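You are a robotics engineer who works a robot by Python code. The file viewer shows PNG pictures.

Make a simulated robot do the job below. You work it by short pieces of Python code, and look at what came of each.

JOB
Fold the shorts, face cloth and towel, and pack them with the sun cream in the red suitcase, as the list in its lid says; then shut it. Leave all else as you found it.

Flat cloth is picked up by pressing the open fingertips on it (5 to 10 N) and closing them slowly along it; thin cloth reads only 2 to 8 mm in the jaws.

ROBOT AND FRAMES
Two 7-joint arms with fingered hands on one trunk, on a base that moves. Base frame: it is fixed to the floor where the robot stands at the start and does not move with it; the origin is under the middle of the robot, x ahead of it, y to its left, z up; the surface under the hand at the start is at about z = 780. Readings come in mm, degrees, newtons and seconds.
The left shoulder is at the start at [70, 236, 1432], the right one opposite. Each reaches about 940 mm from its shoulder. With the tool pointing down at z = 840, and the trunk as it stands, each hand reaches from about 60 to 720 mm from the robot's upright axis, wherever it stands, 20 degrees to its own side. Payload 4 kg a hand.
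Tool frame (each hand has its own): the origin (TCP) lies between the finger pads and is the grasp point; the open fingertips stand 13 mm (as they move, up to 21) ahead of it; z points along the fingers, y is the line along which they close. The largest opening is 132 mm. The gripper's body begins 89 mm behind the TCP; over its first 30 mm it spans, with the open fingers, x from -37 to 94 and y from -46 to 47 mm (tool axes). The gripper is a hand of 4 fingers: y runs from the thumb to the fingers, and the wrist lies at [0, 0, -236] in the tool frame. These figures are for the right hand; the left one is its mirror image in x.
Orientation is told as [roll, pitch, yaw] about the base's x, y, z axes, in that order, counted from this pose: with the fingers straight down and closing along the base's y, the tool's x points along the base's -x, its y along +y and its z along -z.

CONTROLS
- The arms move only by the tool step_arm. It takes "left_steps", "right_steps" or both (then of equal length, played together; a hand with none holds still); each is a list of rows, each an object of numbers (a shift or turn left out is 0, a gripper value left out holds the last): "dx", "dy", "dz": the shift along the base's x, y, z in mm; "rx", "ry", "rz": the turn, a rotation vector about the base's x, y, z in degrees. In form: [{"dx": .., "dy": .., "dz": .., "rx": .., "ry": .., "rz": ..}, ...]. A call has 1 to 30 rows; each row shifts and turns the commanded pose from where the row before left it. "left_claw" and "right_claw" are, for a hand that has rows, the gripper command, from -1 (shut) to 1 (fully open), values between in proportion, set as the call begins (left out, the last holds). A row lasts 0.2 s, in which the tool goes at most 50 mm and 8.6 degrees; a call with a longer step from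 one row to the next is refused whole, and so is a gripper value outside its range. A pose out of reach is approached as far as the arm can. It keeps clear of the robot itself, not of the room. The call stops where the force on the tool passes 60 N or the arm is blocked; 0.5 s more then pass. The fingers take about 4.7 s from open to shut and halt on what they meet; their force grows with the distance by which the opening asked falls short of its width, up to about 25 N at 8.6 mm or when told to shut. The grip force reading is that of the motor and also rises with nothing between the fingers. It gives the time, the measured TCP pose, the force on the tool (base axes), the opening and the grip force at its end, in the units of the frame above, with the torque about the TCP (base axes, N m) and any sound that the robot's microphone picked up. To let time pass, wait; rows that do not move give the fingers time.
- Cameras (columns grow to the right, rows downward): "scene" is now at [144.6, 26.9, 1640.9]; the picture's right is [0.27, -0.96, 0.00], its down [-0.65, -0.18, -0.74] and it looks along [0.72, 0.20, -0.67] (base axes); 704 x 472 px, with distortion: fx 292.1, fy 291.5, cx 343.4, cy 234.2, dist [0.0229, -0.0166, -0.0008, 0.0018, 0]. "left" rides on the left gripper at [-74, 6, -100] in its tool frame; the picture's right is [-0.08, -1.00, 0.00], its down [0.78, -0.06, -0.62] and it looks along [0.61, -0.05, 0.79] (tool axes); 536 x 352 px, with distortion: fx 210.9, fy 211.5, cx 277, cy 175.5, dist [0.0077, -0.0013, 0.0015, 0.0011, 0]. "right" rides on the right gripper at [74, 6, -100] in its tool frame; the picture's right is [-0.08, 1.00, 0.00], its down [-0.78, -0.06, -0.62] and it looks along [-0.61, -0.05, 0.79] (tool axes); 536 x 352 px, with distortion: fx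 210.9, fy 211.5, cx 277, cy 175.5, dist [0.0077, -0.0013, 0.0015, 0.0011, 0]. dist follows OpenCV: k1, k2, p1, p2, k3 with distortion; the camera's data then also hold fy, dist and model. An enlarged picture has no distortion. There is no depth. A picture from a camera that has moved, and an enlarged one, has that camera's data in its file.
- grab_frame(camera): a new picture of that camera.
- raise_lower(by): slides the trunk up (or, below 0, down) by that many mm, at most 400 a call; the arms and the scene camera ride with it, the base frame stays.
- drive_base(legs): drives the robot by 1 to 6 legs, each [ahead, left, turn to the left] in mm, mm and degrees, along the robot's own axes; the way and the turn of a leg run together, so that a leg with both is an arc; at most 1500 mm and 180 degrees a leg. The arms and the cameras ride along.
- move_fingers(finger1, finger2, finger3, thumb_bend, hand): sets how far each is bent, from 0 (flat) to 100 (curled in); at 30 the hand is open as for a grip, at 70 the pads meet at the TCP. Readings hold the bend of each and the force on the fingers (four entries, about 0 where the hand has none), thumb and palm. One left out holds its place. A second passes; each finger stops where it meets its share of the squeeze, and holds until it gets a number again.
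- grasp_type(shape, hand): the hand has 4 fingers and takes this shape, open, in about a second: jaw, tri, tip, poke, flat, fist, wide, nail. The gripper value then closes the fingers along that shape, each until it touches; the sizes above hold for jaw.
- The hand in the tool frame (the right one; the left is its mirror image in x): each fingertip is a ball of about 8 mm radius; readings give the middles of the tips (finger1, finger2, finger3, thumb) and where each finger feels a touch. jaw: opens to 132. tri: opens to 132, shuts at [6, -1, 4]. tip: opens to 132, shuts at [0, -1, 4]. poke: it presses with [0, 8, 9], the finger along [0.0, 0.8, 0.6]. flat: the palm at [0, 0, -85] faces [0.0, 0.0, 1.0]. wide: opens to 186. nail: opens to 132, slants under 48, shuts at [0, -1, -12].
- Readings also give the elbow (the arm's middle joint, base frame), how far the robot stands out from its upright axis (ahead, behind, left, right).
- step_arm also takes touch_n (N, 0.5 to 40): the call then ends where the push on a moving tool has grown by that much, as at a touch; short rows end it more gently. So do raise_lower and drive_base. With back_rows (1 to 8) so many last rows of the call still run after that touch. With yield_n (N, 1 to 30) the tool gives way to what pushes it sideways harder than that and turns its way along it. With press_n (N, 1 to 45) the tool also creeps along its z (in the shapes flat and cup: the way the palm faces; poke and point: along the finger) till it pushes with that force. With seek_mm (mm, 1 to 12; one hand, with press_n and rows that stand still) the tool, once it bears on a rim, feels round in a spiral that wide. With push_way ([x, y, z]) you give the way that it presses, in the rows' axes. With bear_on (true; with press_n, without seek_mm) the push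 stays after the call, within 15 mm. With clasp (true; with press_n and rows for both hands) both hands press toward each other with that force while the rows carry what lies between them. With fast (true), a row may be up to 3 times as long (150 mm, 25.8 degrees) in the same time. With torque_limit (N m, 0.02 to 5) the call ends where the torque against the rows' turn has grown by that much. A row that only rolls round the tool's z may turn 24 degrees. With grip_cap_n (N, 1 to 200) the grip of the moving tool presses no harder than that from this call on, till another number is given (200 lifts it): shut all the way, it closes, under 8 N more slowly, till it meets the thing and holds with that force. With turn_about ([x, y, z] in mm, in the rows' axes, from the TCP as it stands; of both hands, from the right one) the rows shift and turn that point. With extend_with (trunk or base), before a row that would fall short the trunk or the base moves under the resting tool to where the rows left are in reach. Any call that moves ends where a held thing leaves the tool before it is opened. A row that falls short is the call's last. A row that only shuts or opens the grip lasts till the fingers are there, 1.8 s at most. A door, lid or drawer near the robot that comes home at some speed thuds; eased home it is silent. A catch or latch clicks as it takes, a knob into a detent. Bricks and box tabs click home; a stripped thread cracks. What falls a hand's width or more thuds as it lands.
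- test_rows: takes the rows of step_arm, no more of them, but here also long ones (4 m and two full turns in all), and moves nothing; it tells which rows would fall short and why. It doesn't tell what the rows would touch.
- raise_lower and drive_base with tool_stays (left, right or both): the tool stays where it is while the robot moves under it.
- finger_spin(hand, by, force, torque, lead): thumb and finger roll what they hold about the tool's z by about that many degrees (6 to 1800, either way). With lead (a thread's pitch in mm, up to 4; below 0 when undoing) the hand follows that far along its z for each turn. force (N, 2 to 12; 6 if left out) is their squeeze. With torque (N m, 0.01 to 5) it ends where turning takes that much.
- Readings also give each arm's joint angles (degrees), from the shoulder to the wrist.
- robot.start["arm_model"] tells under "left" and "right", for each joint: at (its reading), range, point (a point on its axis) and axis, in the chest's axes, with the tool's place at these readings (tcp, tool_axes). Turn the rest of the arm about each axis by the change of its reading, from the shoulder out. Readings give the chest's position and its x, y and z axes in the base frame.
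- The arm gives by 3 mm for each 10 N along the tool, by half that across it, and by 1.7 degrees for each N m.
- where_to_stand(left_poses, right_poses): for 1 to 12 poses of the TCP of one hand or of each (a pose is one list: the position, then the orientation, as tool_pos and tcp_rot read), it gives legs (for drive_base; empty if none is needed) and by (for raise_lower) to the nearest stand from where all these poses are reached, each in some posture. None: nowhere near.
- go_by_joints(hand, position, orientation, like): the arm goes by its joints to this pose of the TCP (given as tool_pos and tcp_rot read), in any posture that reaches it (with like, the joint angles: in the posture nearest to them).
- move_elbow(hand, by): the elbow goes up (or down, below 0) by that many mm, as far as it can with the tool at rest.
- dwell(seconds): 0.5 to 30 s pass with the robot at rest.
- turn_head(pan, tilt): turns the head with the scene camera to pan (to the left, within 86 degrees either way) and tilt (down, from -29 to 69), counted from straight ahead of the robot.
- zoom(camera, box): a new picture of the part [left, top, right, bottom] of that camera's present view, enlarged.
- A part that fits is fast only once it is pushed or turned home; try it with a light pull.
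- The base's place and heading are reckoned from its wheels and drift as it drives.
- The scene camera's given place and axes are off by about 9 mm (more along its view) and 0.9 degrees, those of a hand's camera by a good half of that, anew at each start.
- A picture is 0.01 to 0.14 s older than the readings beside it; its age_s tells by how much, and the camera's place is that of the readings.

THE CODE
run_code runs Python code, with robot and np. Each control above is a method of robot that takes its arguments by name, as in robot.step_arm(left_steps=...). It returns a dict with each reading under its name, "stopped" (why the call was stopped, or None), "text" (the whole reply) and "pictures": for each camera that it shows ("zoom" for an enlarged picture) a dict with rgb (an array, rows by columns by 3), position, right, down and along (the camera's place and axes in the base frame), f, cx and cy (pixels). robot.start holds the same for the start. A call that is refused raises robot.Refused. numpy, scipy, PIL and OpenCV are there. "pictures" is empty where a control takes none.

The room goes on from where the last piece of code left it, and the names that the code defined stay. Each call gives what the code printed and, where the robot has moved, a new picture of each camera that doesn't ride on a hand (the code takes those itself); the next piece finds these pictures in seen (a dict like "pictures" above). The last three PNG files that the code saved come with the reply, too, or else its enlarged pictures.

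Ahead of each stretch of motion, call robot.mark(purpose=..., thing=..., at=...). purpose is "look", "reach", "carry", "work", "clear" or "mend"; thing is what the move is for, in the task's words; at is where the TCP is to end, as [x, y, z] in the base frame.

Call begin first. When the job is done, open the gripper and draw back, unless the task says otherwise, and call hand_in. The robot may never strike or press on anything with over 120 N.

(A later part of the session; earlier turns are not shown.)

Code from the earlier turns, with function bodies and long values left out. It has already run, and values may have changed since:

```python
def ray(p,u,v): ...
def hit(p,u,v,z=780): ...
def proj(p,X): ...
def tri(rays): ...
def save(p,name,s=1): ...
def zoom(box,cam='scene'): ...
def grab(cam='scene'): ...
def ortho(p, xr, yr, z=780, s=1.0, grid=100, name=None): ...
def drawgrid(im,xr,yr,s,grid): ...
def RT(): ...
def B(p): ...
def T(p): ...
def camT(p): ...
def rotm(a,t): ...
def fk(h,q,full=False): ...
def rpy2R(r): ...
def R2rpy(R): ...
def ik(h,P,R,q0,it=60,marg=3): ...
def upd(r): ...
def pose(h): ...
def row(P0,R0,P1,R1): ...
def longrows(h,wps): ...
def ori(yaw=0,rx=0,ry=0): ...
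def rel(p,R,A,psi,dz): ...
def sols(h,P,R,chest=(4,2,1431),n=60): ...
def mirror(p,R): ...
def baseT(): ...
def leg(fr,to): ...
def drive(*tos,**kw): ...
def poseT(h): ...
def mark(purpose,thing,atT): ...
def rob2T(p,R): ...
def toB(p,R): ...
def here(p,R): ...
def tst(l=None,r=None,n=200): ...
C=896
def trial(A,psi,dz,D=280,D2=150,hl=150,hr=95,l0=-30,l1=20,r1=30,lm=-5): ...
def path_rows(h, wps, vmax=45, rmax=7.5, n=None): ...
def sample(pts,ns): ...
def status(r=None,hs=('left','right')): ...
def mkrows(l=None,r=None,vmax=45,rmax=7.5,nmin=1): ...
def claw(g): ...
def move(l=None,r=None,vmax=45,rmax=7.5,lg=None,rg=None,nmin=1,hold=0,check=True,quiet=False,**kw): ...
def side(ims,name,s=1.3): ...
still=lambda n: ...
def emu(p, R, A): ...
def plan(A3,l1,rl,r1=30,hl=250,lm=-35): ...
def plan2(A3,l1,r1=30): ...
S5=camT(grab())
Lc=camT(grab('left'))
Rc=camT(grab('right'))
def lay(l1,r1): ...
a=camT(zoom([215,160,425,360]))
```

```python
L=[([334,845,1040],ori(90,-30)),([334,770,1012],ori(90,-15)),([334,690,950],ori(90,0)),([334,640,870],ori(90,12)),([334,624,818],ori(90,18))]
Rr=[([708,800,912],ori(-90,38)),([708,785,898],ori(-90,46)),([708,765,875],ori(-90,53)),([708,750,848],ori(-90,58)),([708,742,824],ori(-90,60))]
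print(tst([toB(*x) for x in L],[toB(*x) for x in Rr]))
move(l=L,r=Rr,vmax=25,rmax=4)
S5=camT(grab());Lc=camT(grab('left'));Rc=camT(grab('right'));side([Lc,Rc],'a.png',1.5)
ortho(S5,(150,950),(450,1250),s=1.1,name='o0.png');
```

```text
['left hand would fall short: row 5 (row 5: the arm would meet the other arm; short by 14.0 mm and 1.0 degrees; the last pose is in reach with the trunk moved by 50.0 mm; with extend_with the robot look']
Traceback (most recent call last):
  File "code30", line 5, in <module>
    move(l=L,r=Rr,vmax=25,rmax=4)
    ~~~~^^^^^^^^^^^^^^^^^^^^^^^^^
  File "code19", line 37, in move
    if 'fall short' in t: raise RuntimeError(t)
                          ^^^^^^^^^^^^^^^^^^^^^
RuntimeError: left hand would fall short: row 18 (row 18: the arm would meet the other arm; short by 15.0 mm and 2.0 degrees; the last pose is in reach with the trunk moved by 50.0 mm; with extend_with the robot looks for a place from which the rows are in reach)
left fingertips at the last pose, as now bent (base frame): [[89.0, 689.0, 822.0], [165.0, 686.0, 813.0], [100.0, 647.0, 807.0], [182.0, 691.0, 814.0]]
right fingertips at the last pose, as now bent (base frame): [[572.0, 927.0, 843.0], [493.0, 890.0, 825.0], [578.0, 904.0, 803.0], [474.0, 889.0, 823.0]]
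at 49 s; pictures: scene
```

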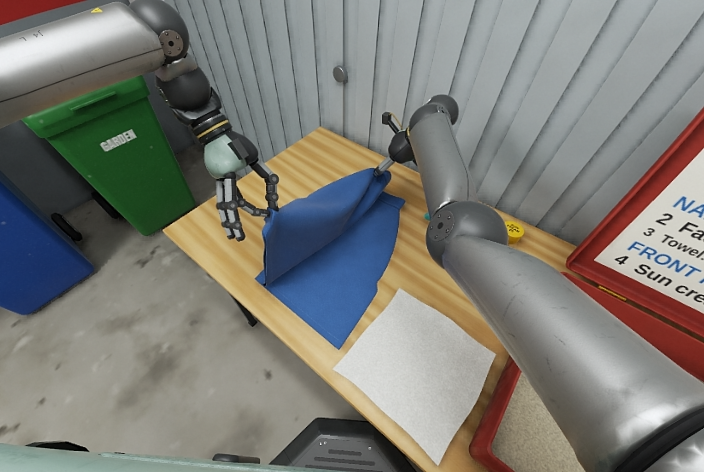

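```python
L=[([334,845,1040],ori(90,-30)),([334,770,1012],ori(90,-15)),([334,690,950],ori(90,0)),([334,640,870],ori(90,9)),([334,624,818],ori(90,13))]
move(l=L,r=Rr,vmax=25,rmax=4)
S5=camT(grab());Lc=camT(grab('left'));Rc=camT(grab('right'));side([Lc,Rc],'a.png',1.5)
ortho(S5,(150,950),(450,1250),s=1.1,name='o0.png');
```

```text
left [334.7 622.2 818.3] [  0.1 -13.1  90.2] gap 0.0 gf 10.9 F [ 0.7 -0.2  0.4] q [94, -1, -120, 105, -72, -8, -19]
right [706.5 741.6 824.6] [  0.3  60.2 -89.6] gap 13.3 gf 25.2 F [-0.1 -0.7  0.3] q [49, -3, 41, 28, -48, -50, 46]
stopped: None {"left joints allow a turn about the tool's z of": [160.0, -190.0], "right joints allow a turn about the tool's z of": [260.0, -240.0]}
at 55 s; pictures: scene, a.png, o0.png
```

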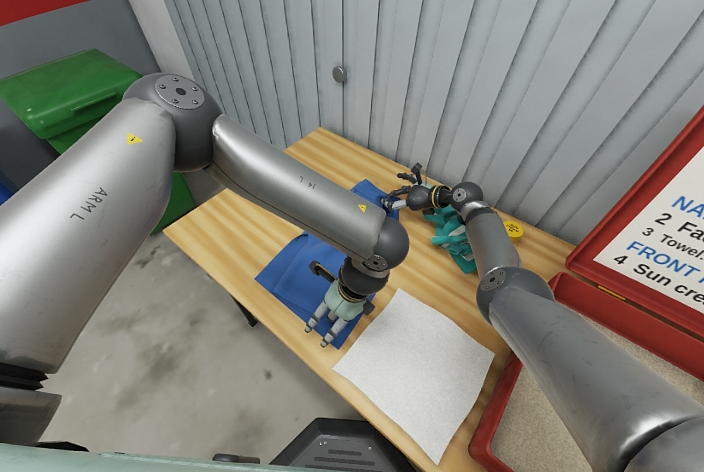

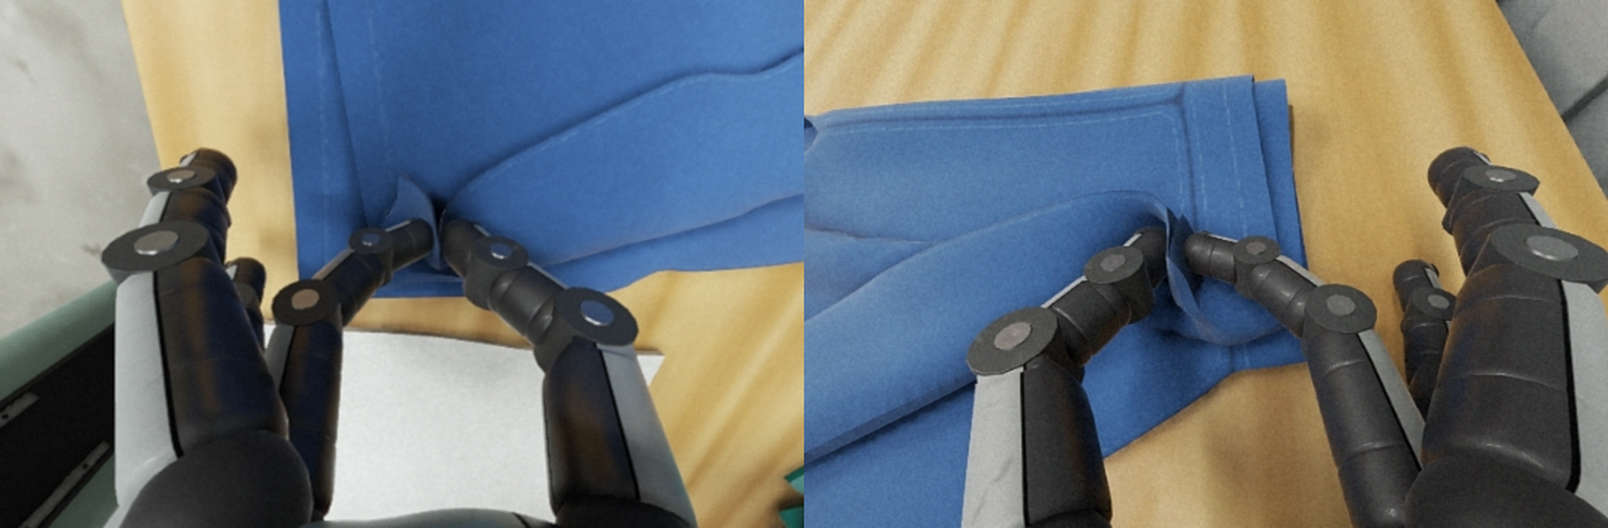

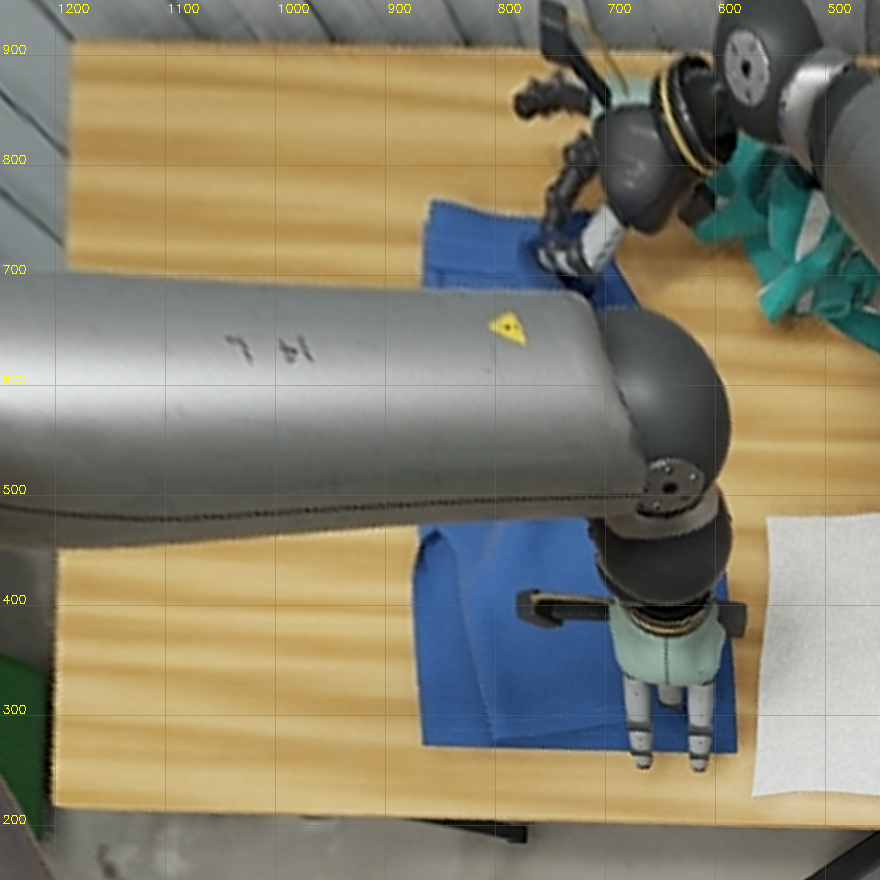

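```python
a=camT(zoom([245,220,365,330]));save(a,'a.png',1.5)
side([ortho(Lc,(220,780),(540,940),z=790,s=1.6,grid=50),ortho(Rc,(220,780),(540,940),z=790,s=1.6,grid=50)],'b.png',1)
side([zoom([180,0,536,234],'left'),zoom([0,30,356,264],'right')],'c.png',1.5)
```

```text
at 55 s; pictures: a.png, b.png, c.png
```

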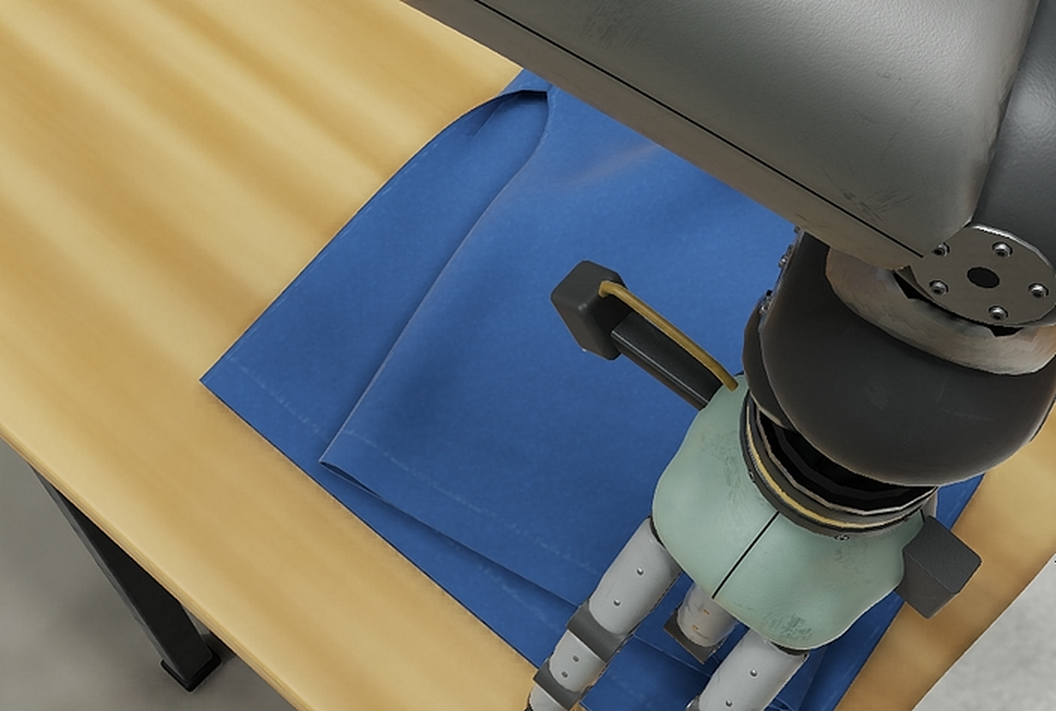

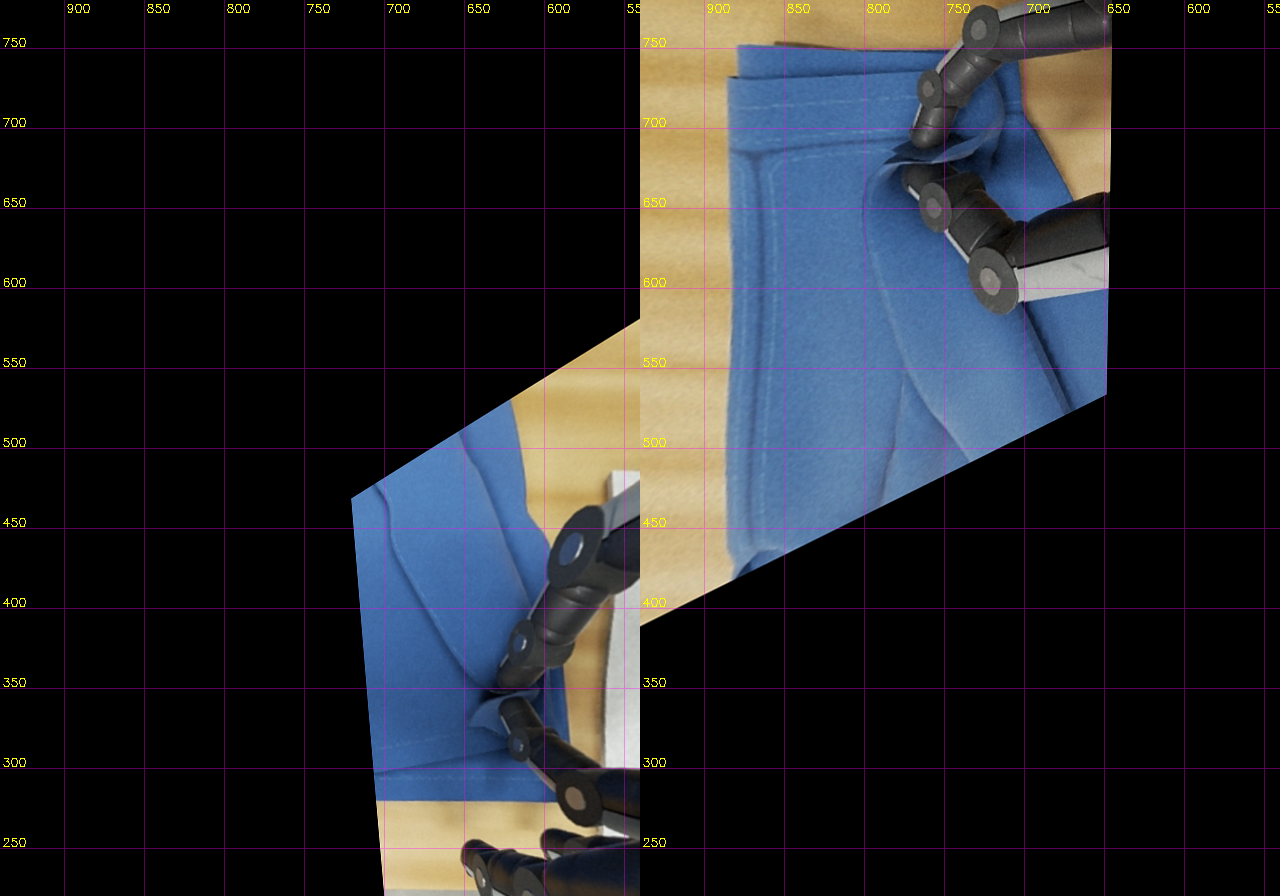

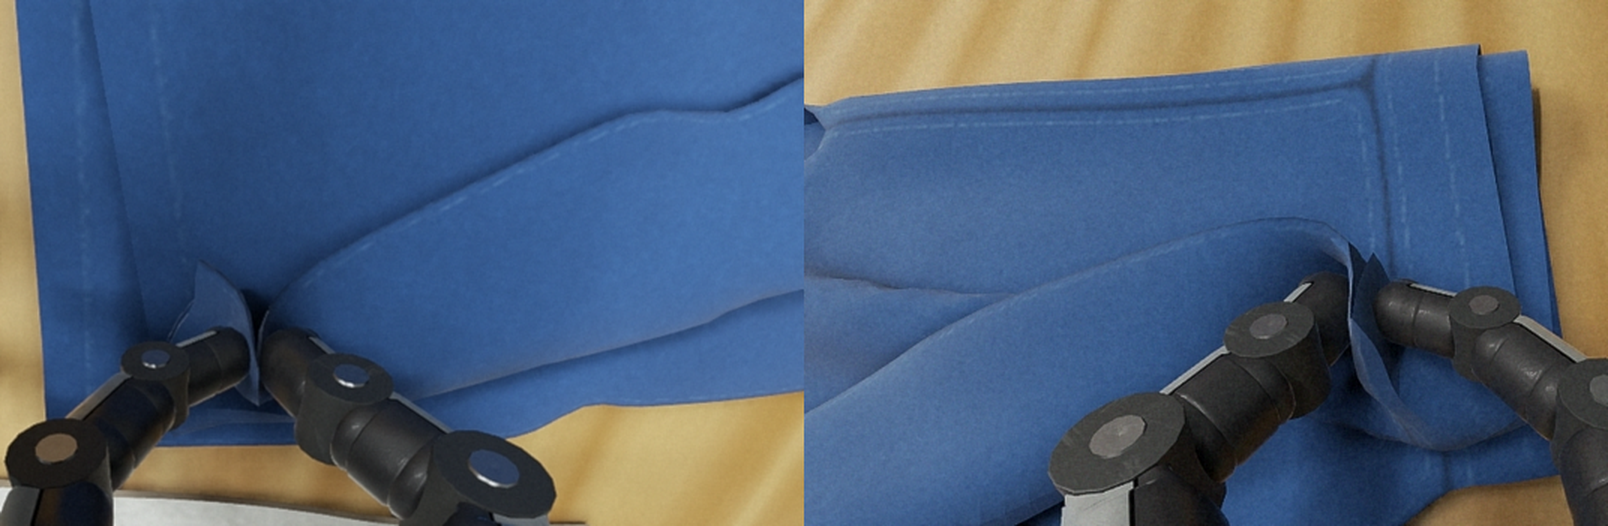

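```python
def redo(la,ra,le,re):
    L=[([334,700,930],ori(90,15)),([334,800,1005],ori(90,(15+la)/2)),([334,890,1030],ori(90,la)),([334,835,1000],ori(90,la)),([334,765,945],ori(90,(la+le)/2)),([334,705,875],ori(90,le)),([334,675,820],ori(90,le))]
    Rr=[([712,785,875],ori(-90,65)),([712,840,910],ori(-90,(65+ra)/2)),([712,895,922],ori(-90,ra)),([712,860,910],ori(-90,ra)),([712,825,888],ori(-90,(ra+re)/2)),([712,795,858],ori(-90,re)),([712,782,828],ori(-90,re))]
    return L,Rr
for la,ra,le,re in [(20,85,22,68),(35,85,25,68),(50,100,25,68),(65,100,25,68)]:
    L,Rr=redo(la,ra,le,re);print(la,ra,le,re,tst([toB(*x) for x in L],[toB(*x) for x in Rr],130))
```

```text
20 85 22 68 ['right hand would fall short: row 3, 4, 5 (row 3: the arm is stretched; short by 56.0 mm and 10.0 degrees; another posture of the a']
35 85 25 68 ['right hand would fall short: row 3, 4, 5 (row 3: the arm is stretched; short by 56.0 mm and 10.0 degrees; another posture of the a']
50 100 25 68 ['right hand would fall short: row 2, 3, 4, 5 (row 2: the arm is stretched; short by 18.0 mm and 5.0 degrees; another posture of the']
65 100 25 68 ['left hand would fall short: row 3, 4 (row 3: joint 3, 5 at its end (1 is at the shoulder); short by 4.0 mm and 1.0 degrees; anothe', 'right hand would fall short: row 2, 3, 4, 5, 6 (row 2: the arm is stretched; short by 18.0 mm and 5.0 degrees; another posture of ']
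at 55 s; pictures: scene
```

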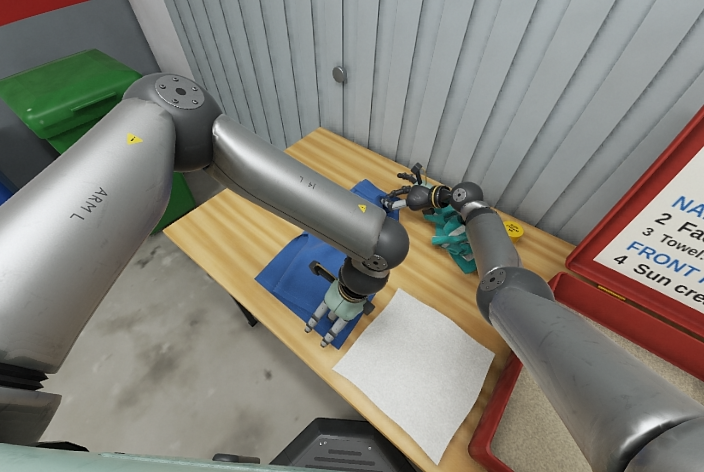

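```python
mark('mend','shorts',[712,782,828])
for ra in (100,90,80):
    L=[([334,700,930],ori(90,20)),([334,770,995],ori(90,38)),([334,822,1022],ori(90,52))]
    Rr=[([710,780,872],ori(-90,68)),([710,808,903],ori(-90,(68+ra)/2)),([710,826,918],ori(-90,ra))]
    t=tst([toB(*x) for x in L],[toB(*x) for x in Rr],130);print(ra,t)
    if 'short' not in str(t):break
else: raise SystemExit
move(l=L,r=Rr,vmax=30,rmax=5)
b=baseT();drive((b[0],b[1]+72,b[2]));status()
S5=camT(grab());Lc=camT(grab('left'));Rc=camT(grab('right'));side([Lc,Rc],'a.png',1.5)
a=camT(zoom([215,160,455,360]));save(a,'b.png',1.5)
```

```text
100 ['right hand would fall short: row 3 (row 3: the arm is stretched; short by 21.0 mm and 15.0 degrees; the last pose is in reach with']
90 ['right hand would fall short: row 3 (row 3: the arm is stretched; short by 10.0 mm and 4.0 degrees; the last pose is in reach with ']
80 ['every row is in reach']
left [ 334.   822.3 1021.3] [  0.1 -52.   89.6] gap 0.0 gf 11.1 F [ 3.5 -2.1  0.9] q [129, -13, -140, 115, -76, 5, -16]
right [711.5 827.2 916.9] [ -1.1  79.9 -91.1] gap 13.3 gf 24.7 F [-0.2 -0.8 -0.2] q [62, -5, 80, 8, -24, -54, 3]
stopped: None {"left joints allow a turn about the tool's z of": [60.0, -190.0], "right joints allow a turn about the tool's z of": [170.0, -180.0]}
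drive [[40.9, 59.3, 0.0]] -> [  7.1 441.7  34.4] None
left [ 334.4  894.1 1020.8] [  0.1 -51.9  89.6] gap 0.0 gf 11.3 F [ 3.4 -1.8  0.8] q [129, -13, -140, 115, -76, 5, -15]
right [712.7 898.3 917. ] [ -1.1  79.8 -91.1] gap 13.3 gf 25.0 F [-0.3 -0.2  0.1] q [62, -5, 80, 8, -24, -54, 3]
at 61 s; pictures: scene, a.png, b.png
```

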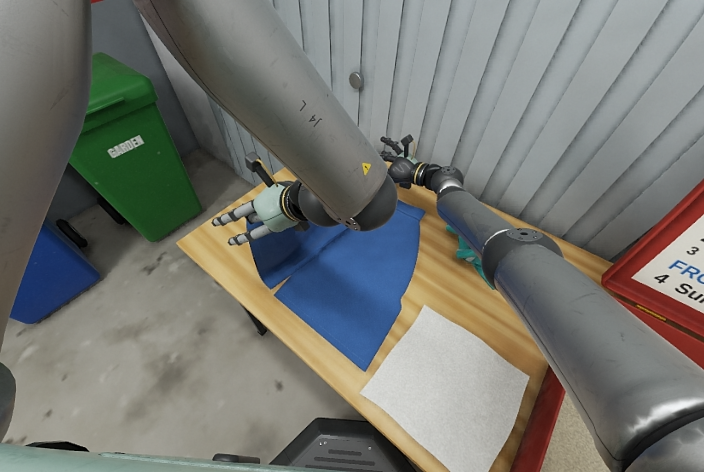

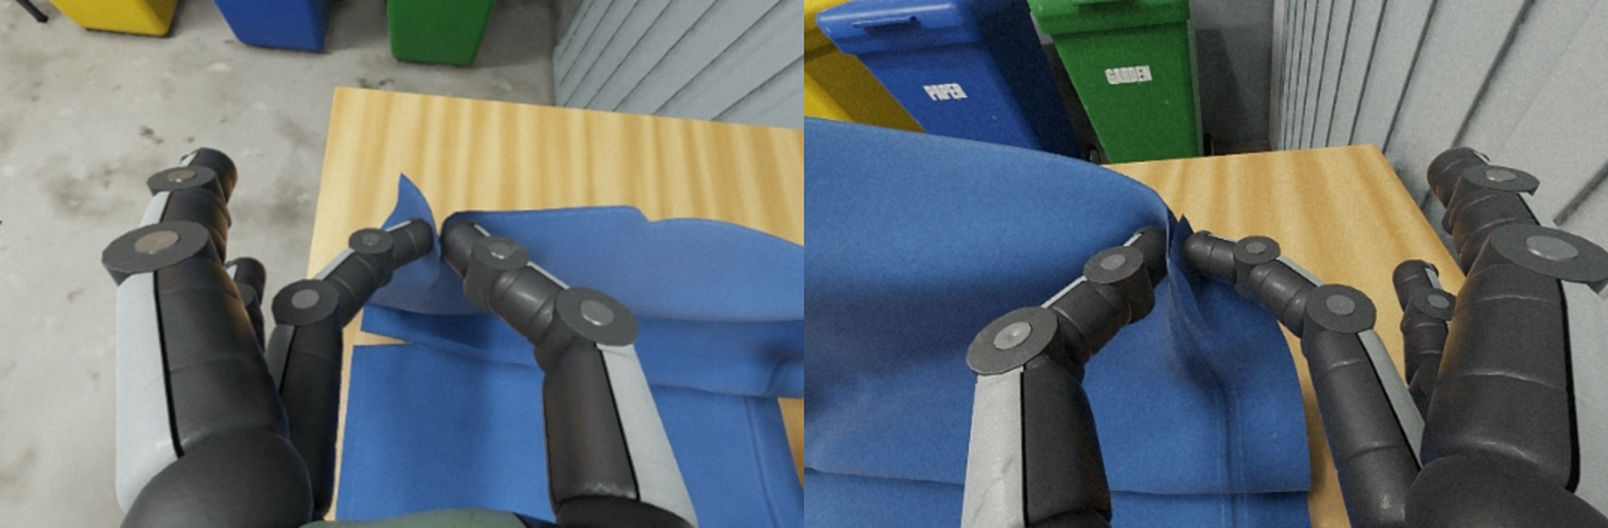

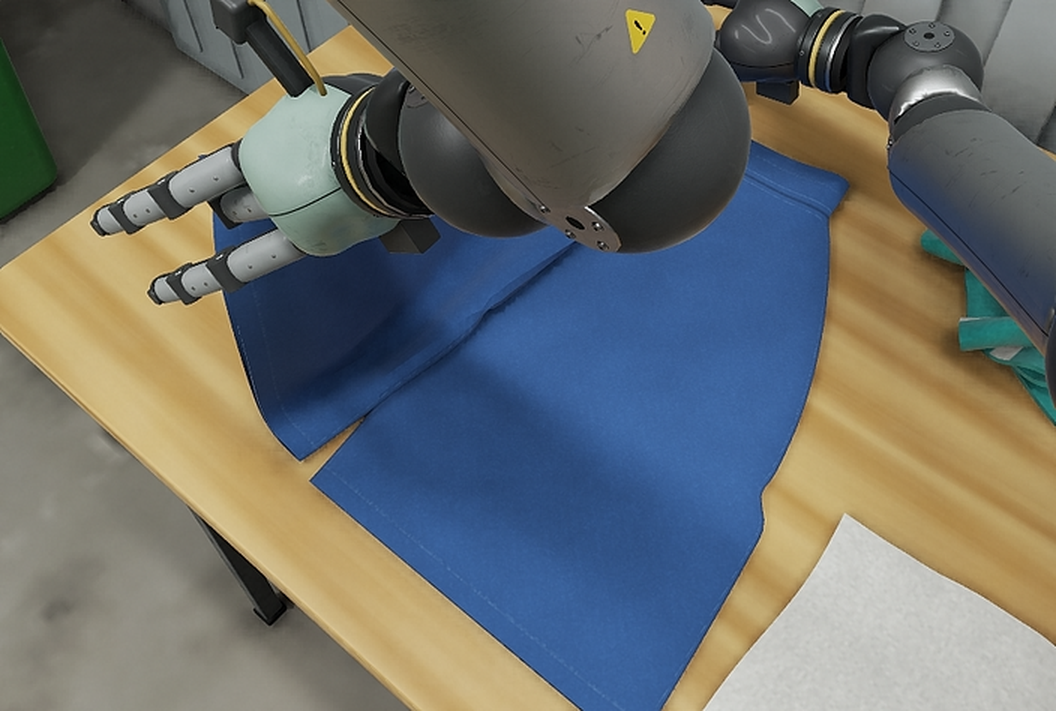

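```python
for ra,la in ((90,56),(86,54),(82,52)):
    L=[([334,896,1056],ori(90,la))];Rr=[([712,904,968],ori(-90,ra))]
    t=tst([toB(*x) for x in L],[toB(*x) for x in Rr],130);print(ra,t)
    if 'short' not in str(t):break
else: raise SystemExit
move(l=L,r=Rr,vmax=20,rmax=4)
S5=camT(grab());Lc=camT(grab('left'));Rc=camT(grab('right'));side([Lc,Rc],'a.png',1.5)
a=camT(zoom([215,160,455,360]));save(a,'b.png',1.5)
```

```text
90 ['every row is in reach']
left [ 334.6  895.  1056.2] [  0.2 -56.   89.7] gap 0.0 gf 11.4 F [ 3.4 -2.4  0.6] q [133, -14, -138, 116, -79, 8, -16]
right [710.9 902.  969.3] [90.6 89.8  0.8] gap 12.9 gf 24.8 F [ 0.  -0.6 -0.2] q [62, -10, 91, 15, -32, -61, 4]
stopped: None {"left joints allow a turn about the tool's z of": [30.0, -190.0], "right joints allow a turn about the tool's z of": [230.0, -170.0]}
at 64 s; pictures: scene, a.png, b.png
```

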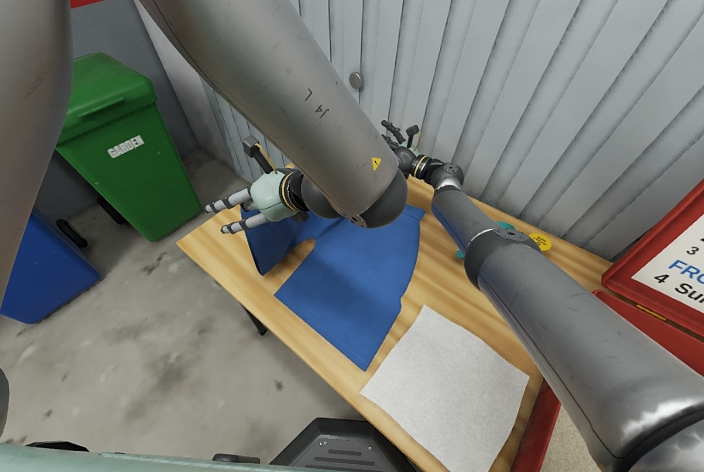

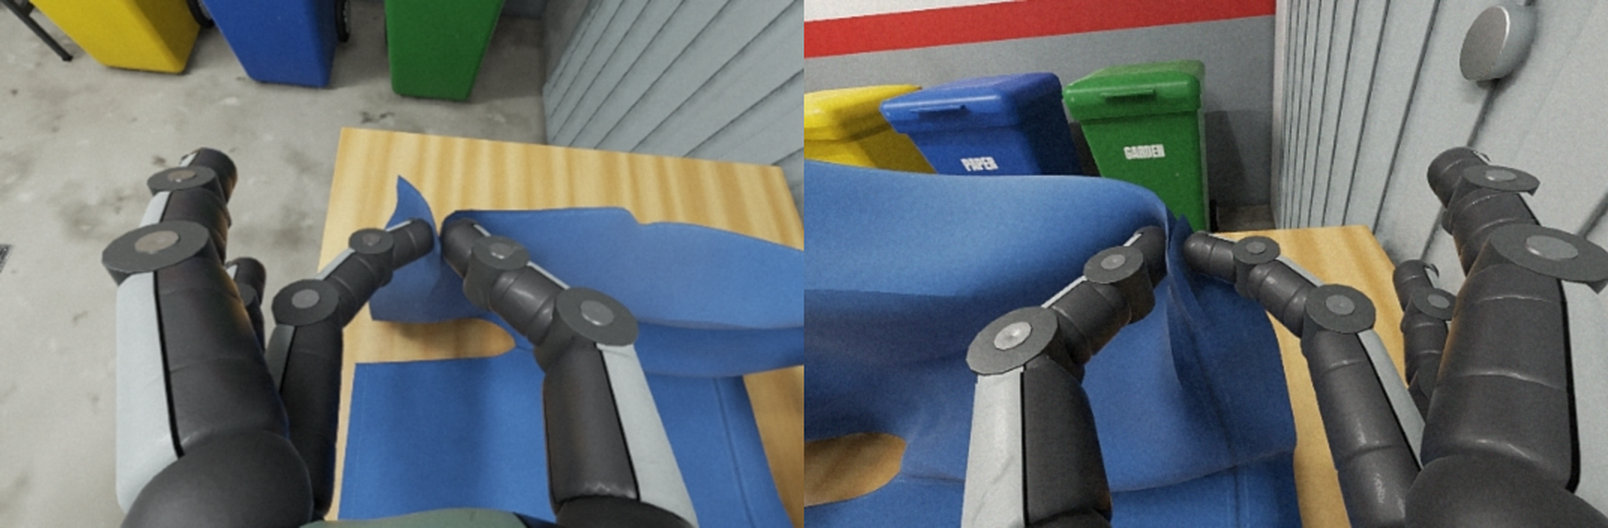

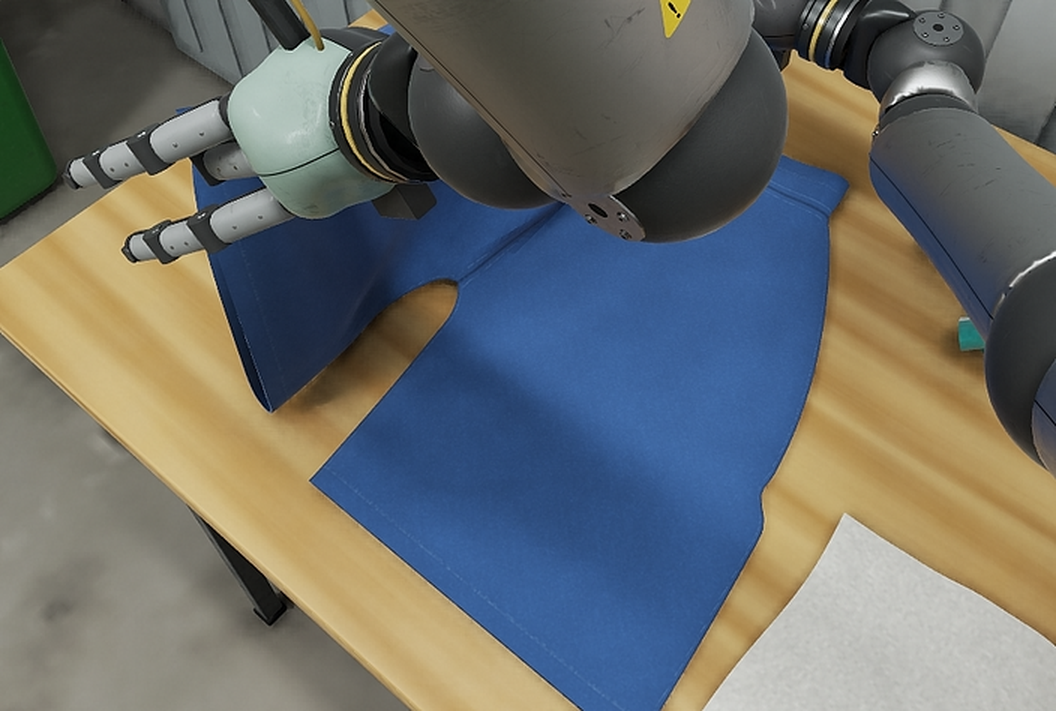

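```python
move(l=[([334,890,1046],ori(90,56))],r=[([712,897,950],ori(-90,90))],vmax=20,quiet=True)
b=baseT();drive((b[0],b[1]-84,b[2]));status()
for la in (50,45,40,35,30):
    L=[([334,745,1003],ori(90,la))];Rr=[([712,772,902],ori(-90,90))]
    t=tst([toB(*x) for x in L],[toB(*x) for x in Rr],130);print(la,t)
    if 'short' not in str(t):break
S5=camT(grab());Lc=camT(grab('left'));Rc=camT(grab('right'));side([Lc,Rc],'a.png',1.5)
```

```text
drive [[-47.5, -69.3, 0.0]] -> [  4.9 356.3  34.5] None
left [ 334.   806.8 1046.2] [ -0.3 -56.   90.2] gap 0.0 gf 11.4 F [ 3.1 -2.4  0.9] q [129, -13, -137, 115, -83, 6, -15]
right [711.8 812.9 950. ] [ -84.9   89.7 -175.1] gap 12.9 gf 24.8 F [ 0.2 -1.  -0.1] q [62, -8, 97, 11, -22, -62, -8]
50 ['every row is in reach']
at 68 s; pictures: scene, a.png
```

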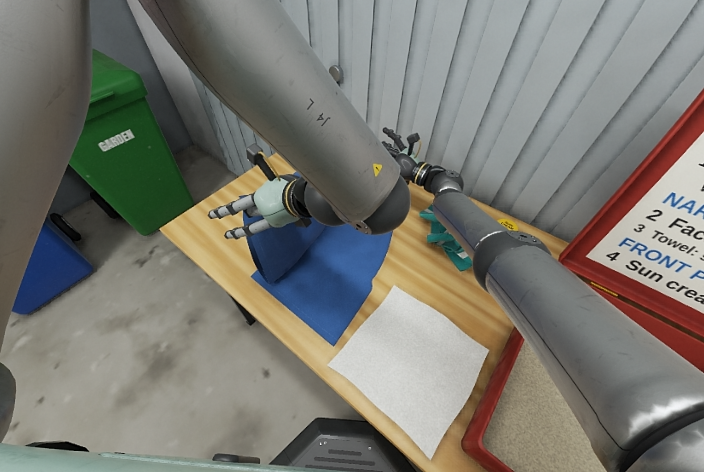

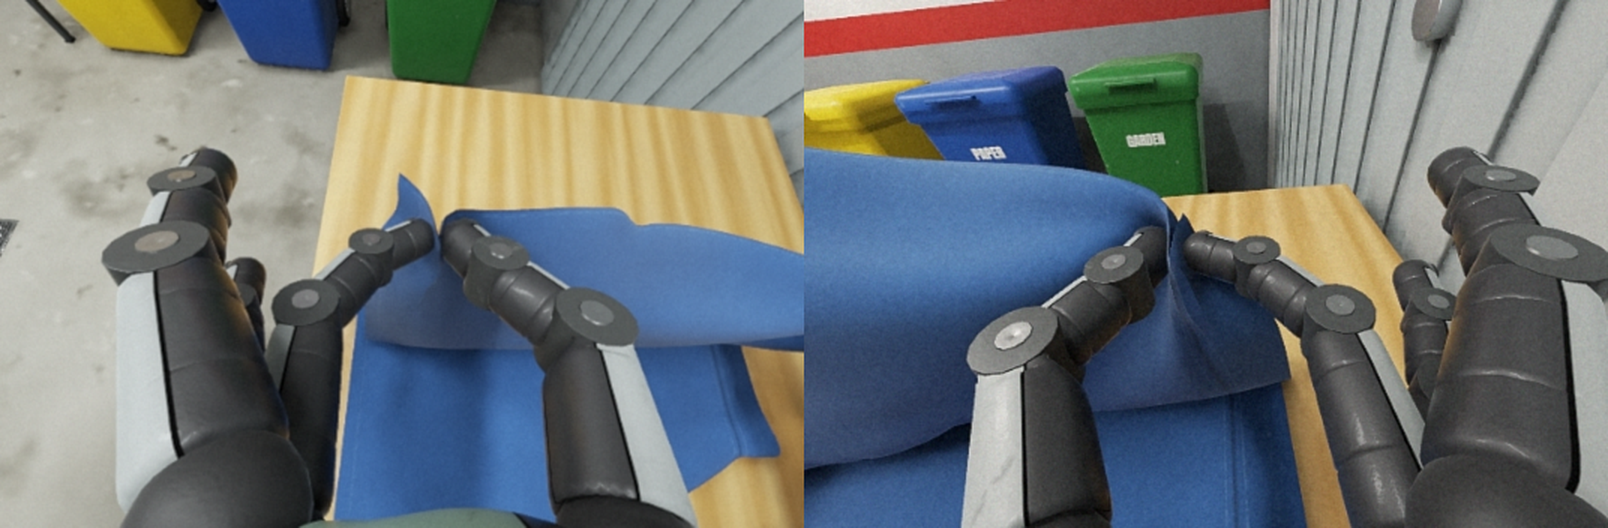

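```python
a=camT(zoom([225,215,345,315]));save(a,'b.png',1.5)
ortho(a,(220,520),(650,1000),z=785,s=2.5,grid=50,name='o0.png');
```

```text
at 69 s; pictures: b.png, o0.png
```

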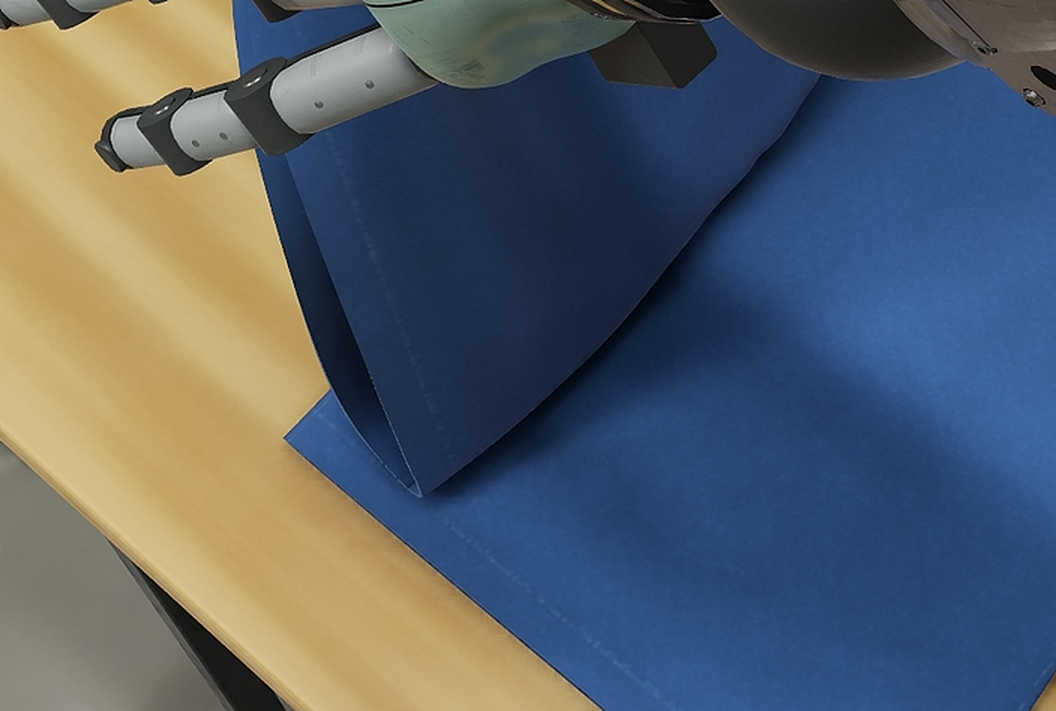

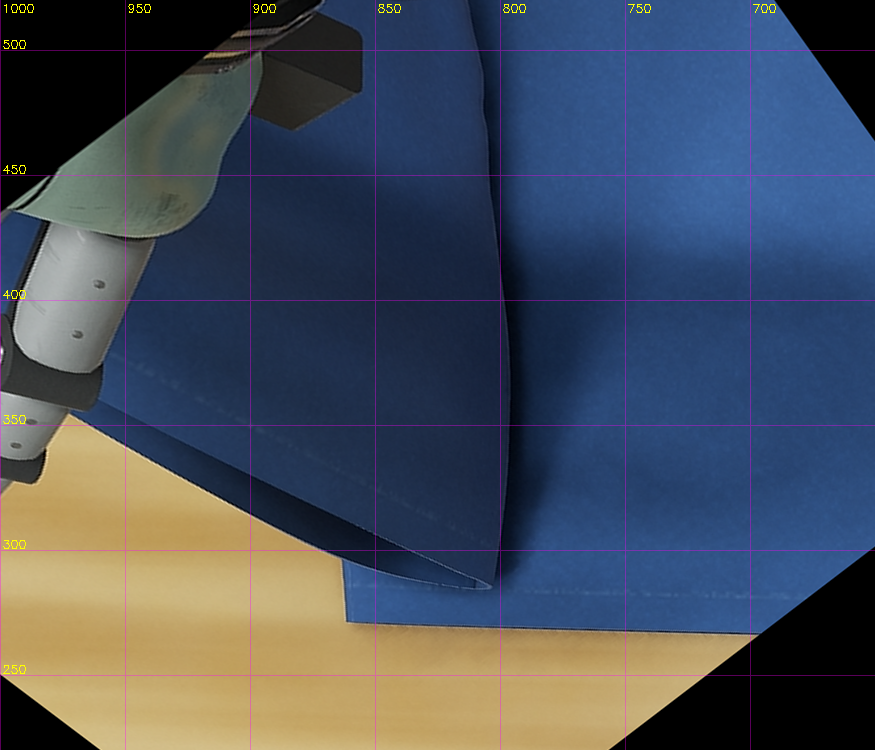

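```python
move(l=[([330,878,1050],ori(90,56)),([330,868,1032],ori(90,56))],r=[([712,820,950],ori(-90,90)),([712,815,940],ori(-90,90))],vmax=25)
a=camT(zoom([225,215,345,315]));save(a,'b.png',1.5)
ortho(a,(220,520),(650,1000),z=785,s=2.5,grid=50,name='o0.png');
```

```text
left [ 330.3  868.2 1032.4] [ -0.3 -56.   90.2] gap 0.0 gf 11.3 F [ 3.8 -2.4  0.9] q [129, -10, -146, 114, -75, 0, -18]
right [711.5 814.8 939.8] [-106.    89.8  163.8] gap 12.9 gf 24.8 F [-0.2 -0.1  0.1] q [65, -8, 108, 13, -1, -64, -31]
stopped: None {"left joints allow a turn about the tool's z of": [150.0, -190.0], "right joints allow a turn about the tool's z of": [0.0, 0.0]}
at 70 s; pictures: scene, b.png, o0.png
```

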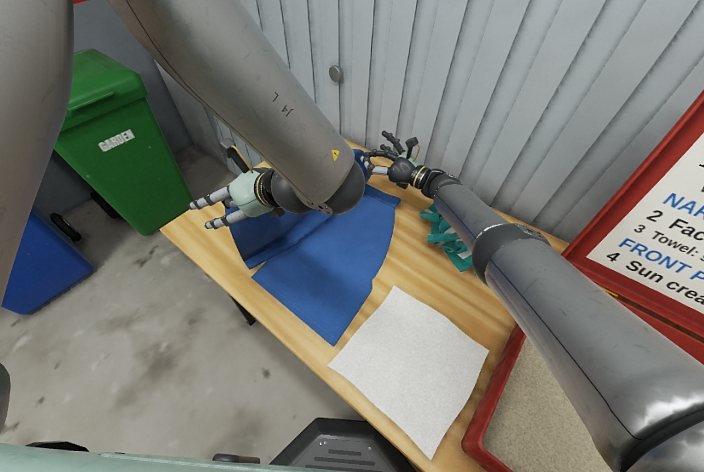

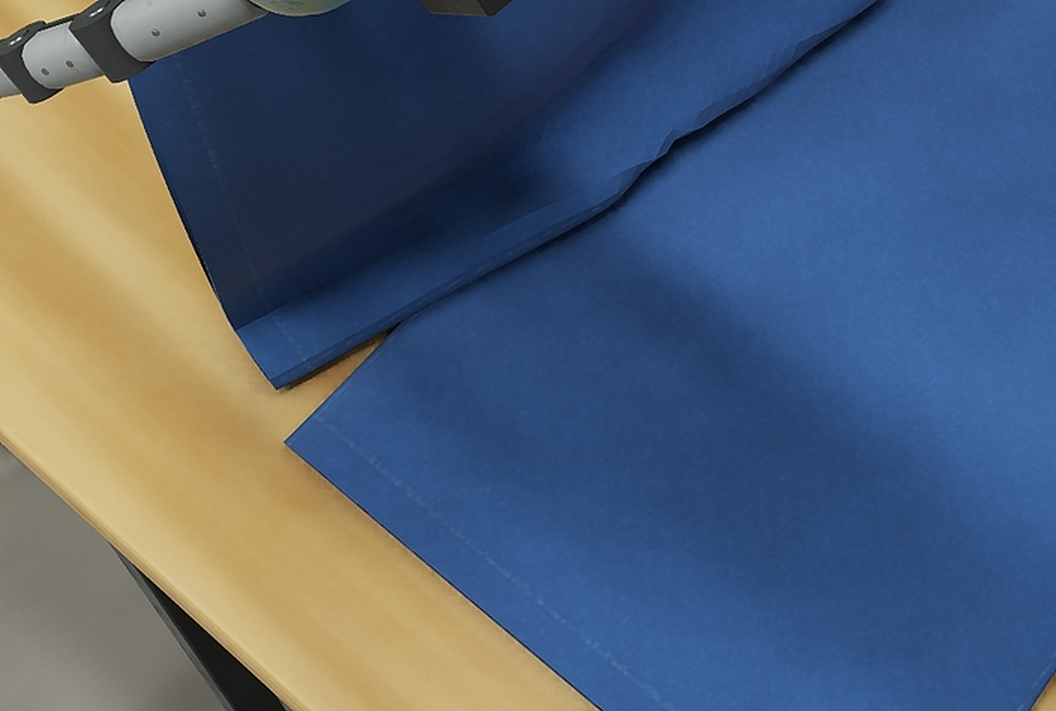

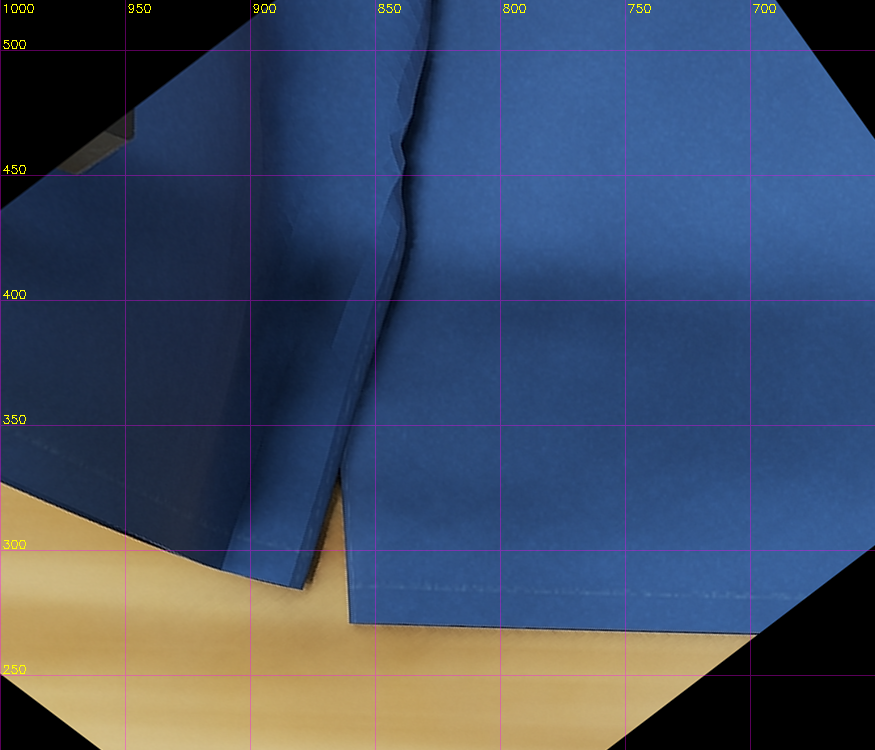

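```python
for la in (50,45,40,35,30):
    L=[([330,820,1032],ori(90,56)),([330,780,1003],ori(90,(56+la)/2)),([330,728,962],ori(90,la))]
    Rr=[([712,798,932],ori(-90,90)),([712,776,912],ori(-90,90)),([712,755,888],ori(-90,86))]
    t=tst([toB(*x) for x in L],[toB(*x) for x in Rr],130);print(la,t)
    if 'short' not in str(t):break
else: raise SystemExit
move(l=L,r=Rr,vmax=25,rmax=4)
S5=camT(grab());Lc=camT(grab('left'));Rc=camT(grab('right'));side([Lc,Rc],'a.png',1.5)
```

```text
50 ['every row is in reach']
left [329.6 728.2 961.7] [  0.  -50.1  90.2] gap 0.0 gf 11.8 F [ 3.1 -2.1  0.9] q [118, -20, -133, 111, -84, 6, -6]
right [713.3 754.5 887.4] [  5.4  86.2 -84.2] gap 12.9 gf 25.3 F [-0.4 -0.5  0. ] q [63, -11, 105, 28, -3, -75, -31]
stopped: None {"left joints allow a turn about the tool's z of": [10.0, -180.0], "right joints allow a turn about the tool's z of": [230.0, -160.0]}
at 74 s; pictures: scene, a.png
```

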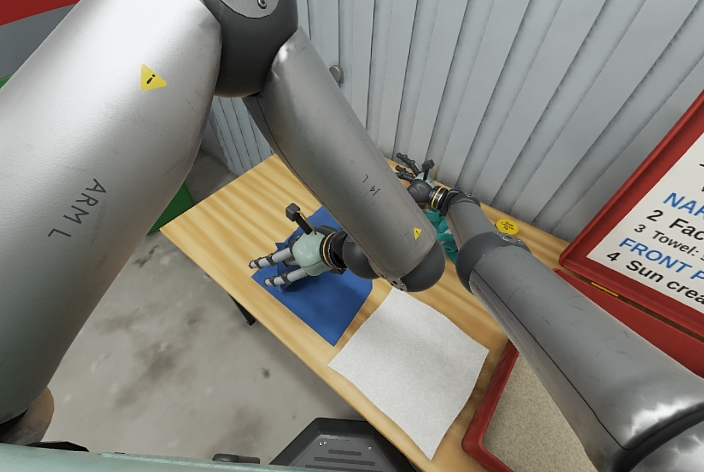

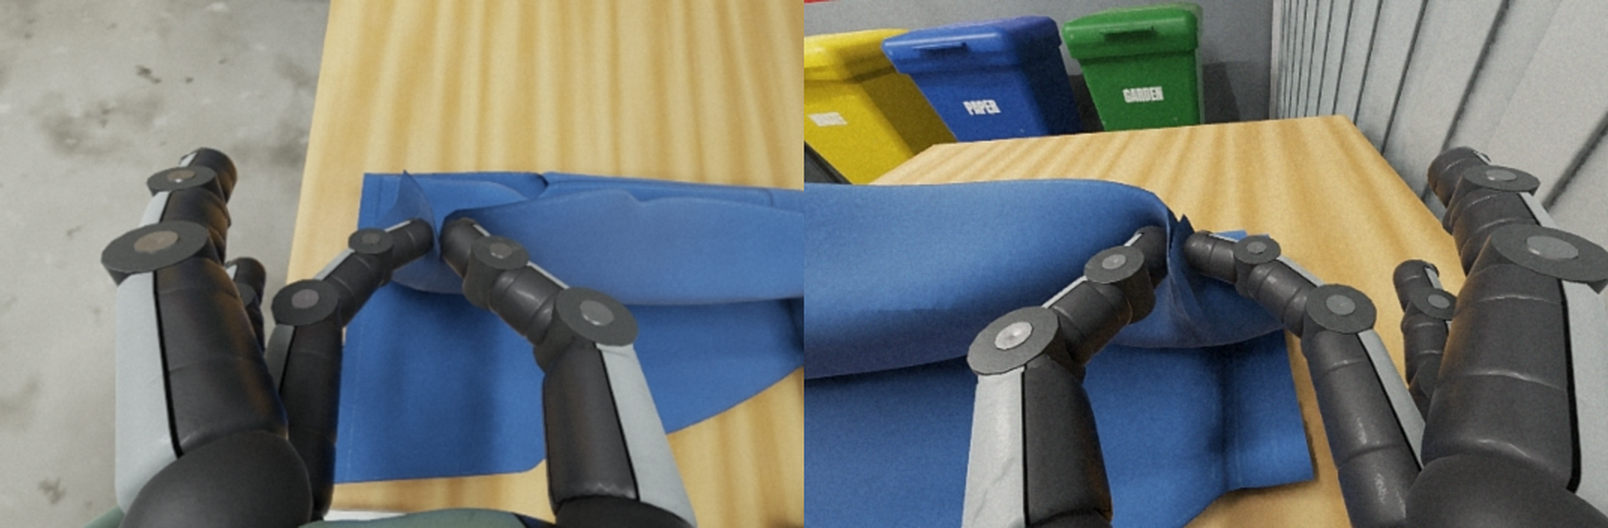

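```python
for la,lb in ((32,17),(30,14),(26,12),(22,10)):
    L=[([330,665,890],ori(90,la)),([330,622,820],ori(90,lb))]
    Rr=[([712,738,856],ori(-90,77)),([712,728,830],ori(-90,68))]
    t=tst([toB(*x) for x in L],[toB(*x) for x in Rr],130);print(la,t)
    if 'short' not in str(t):break
else: raise SystemExit
move(l=L,r=Rr,vmax=25,rmax=4)
S5=camT(grab());Lc=camT(grab('left'));Rc=camT(grab('right'));side([Lc,Rc],'a.png',1.5)
side([ortho(Lc,(220,780),(540,940),z=790,s=1.4,grid=50),ortho(Rc,(220,780),(540,940),z=790,s=1.4,grid=50),ortho(S5,(220,780),(540,940),z=785,s=1.4,grid=50)],'b.png',1)
```

```text
32 ['every row is in reach']
left [329.9 622.4 820.1] [ -0.1 -16.9  90.1] gap 0.0 gf 11.1 F [ 1.2 -0.2  0.5] q [100, -6, -127, 107, -67, -5, -14]
right [710.9 728.4 830.6] [  0.2  67.8 -90.1] gap 12.9 gf 25.5 F [ 0.1 -0.5  0.4] q [60, -18, 87, 41, 6, -73, -27]
stopped: None {"left joints allow a turn about the tool's z of": [150.0, -190.0], "right joints allow a turn about the tool's z of": [250.0, -200.0]}
at 77 s; pictures: scene, a.png, b.png
```

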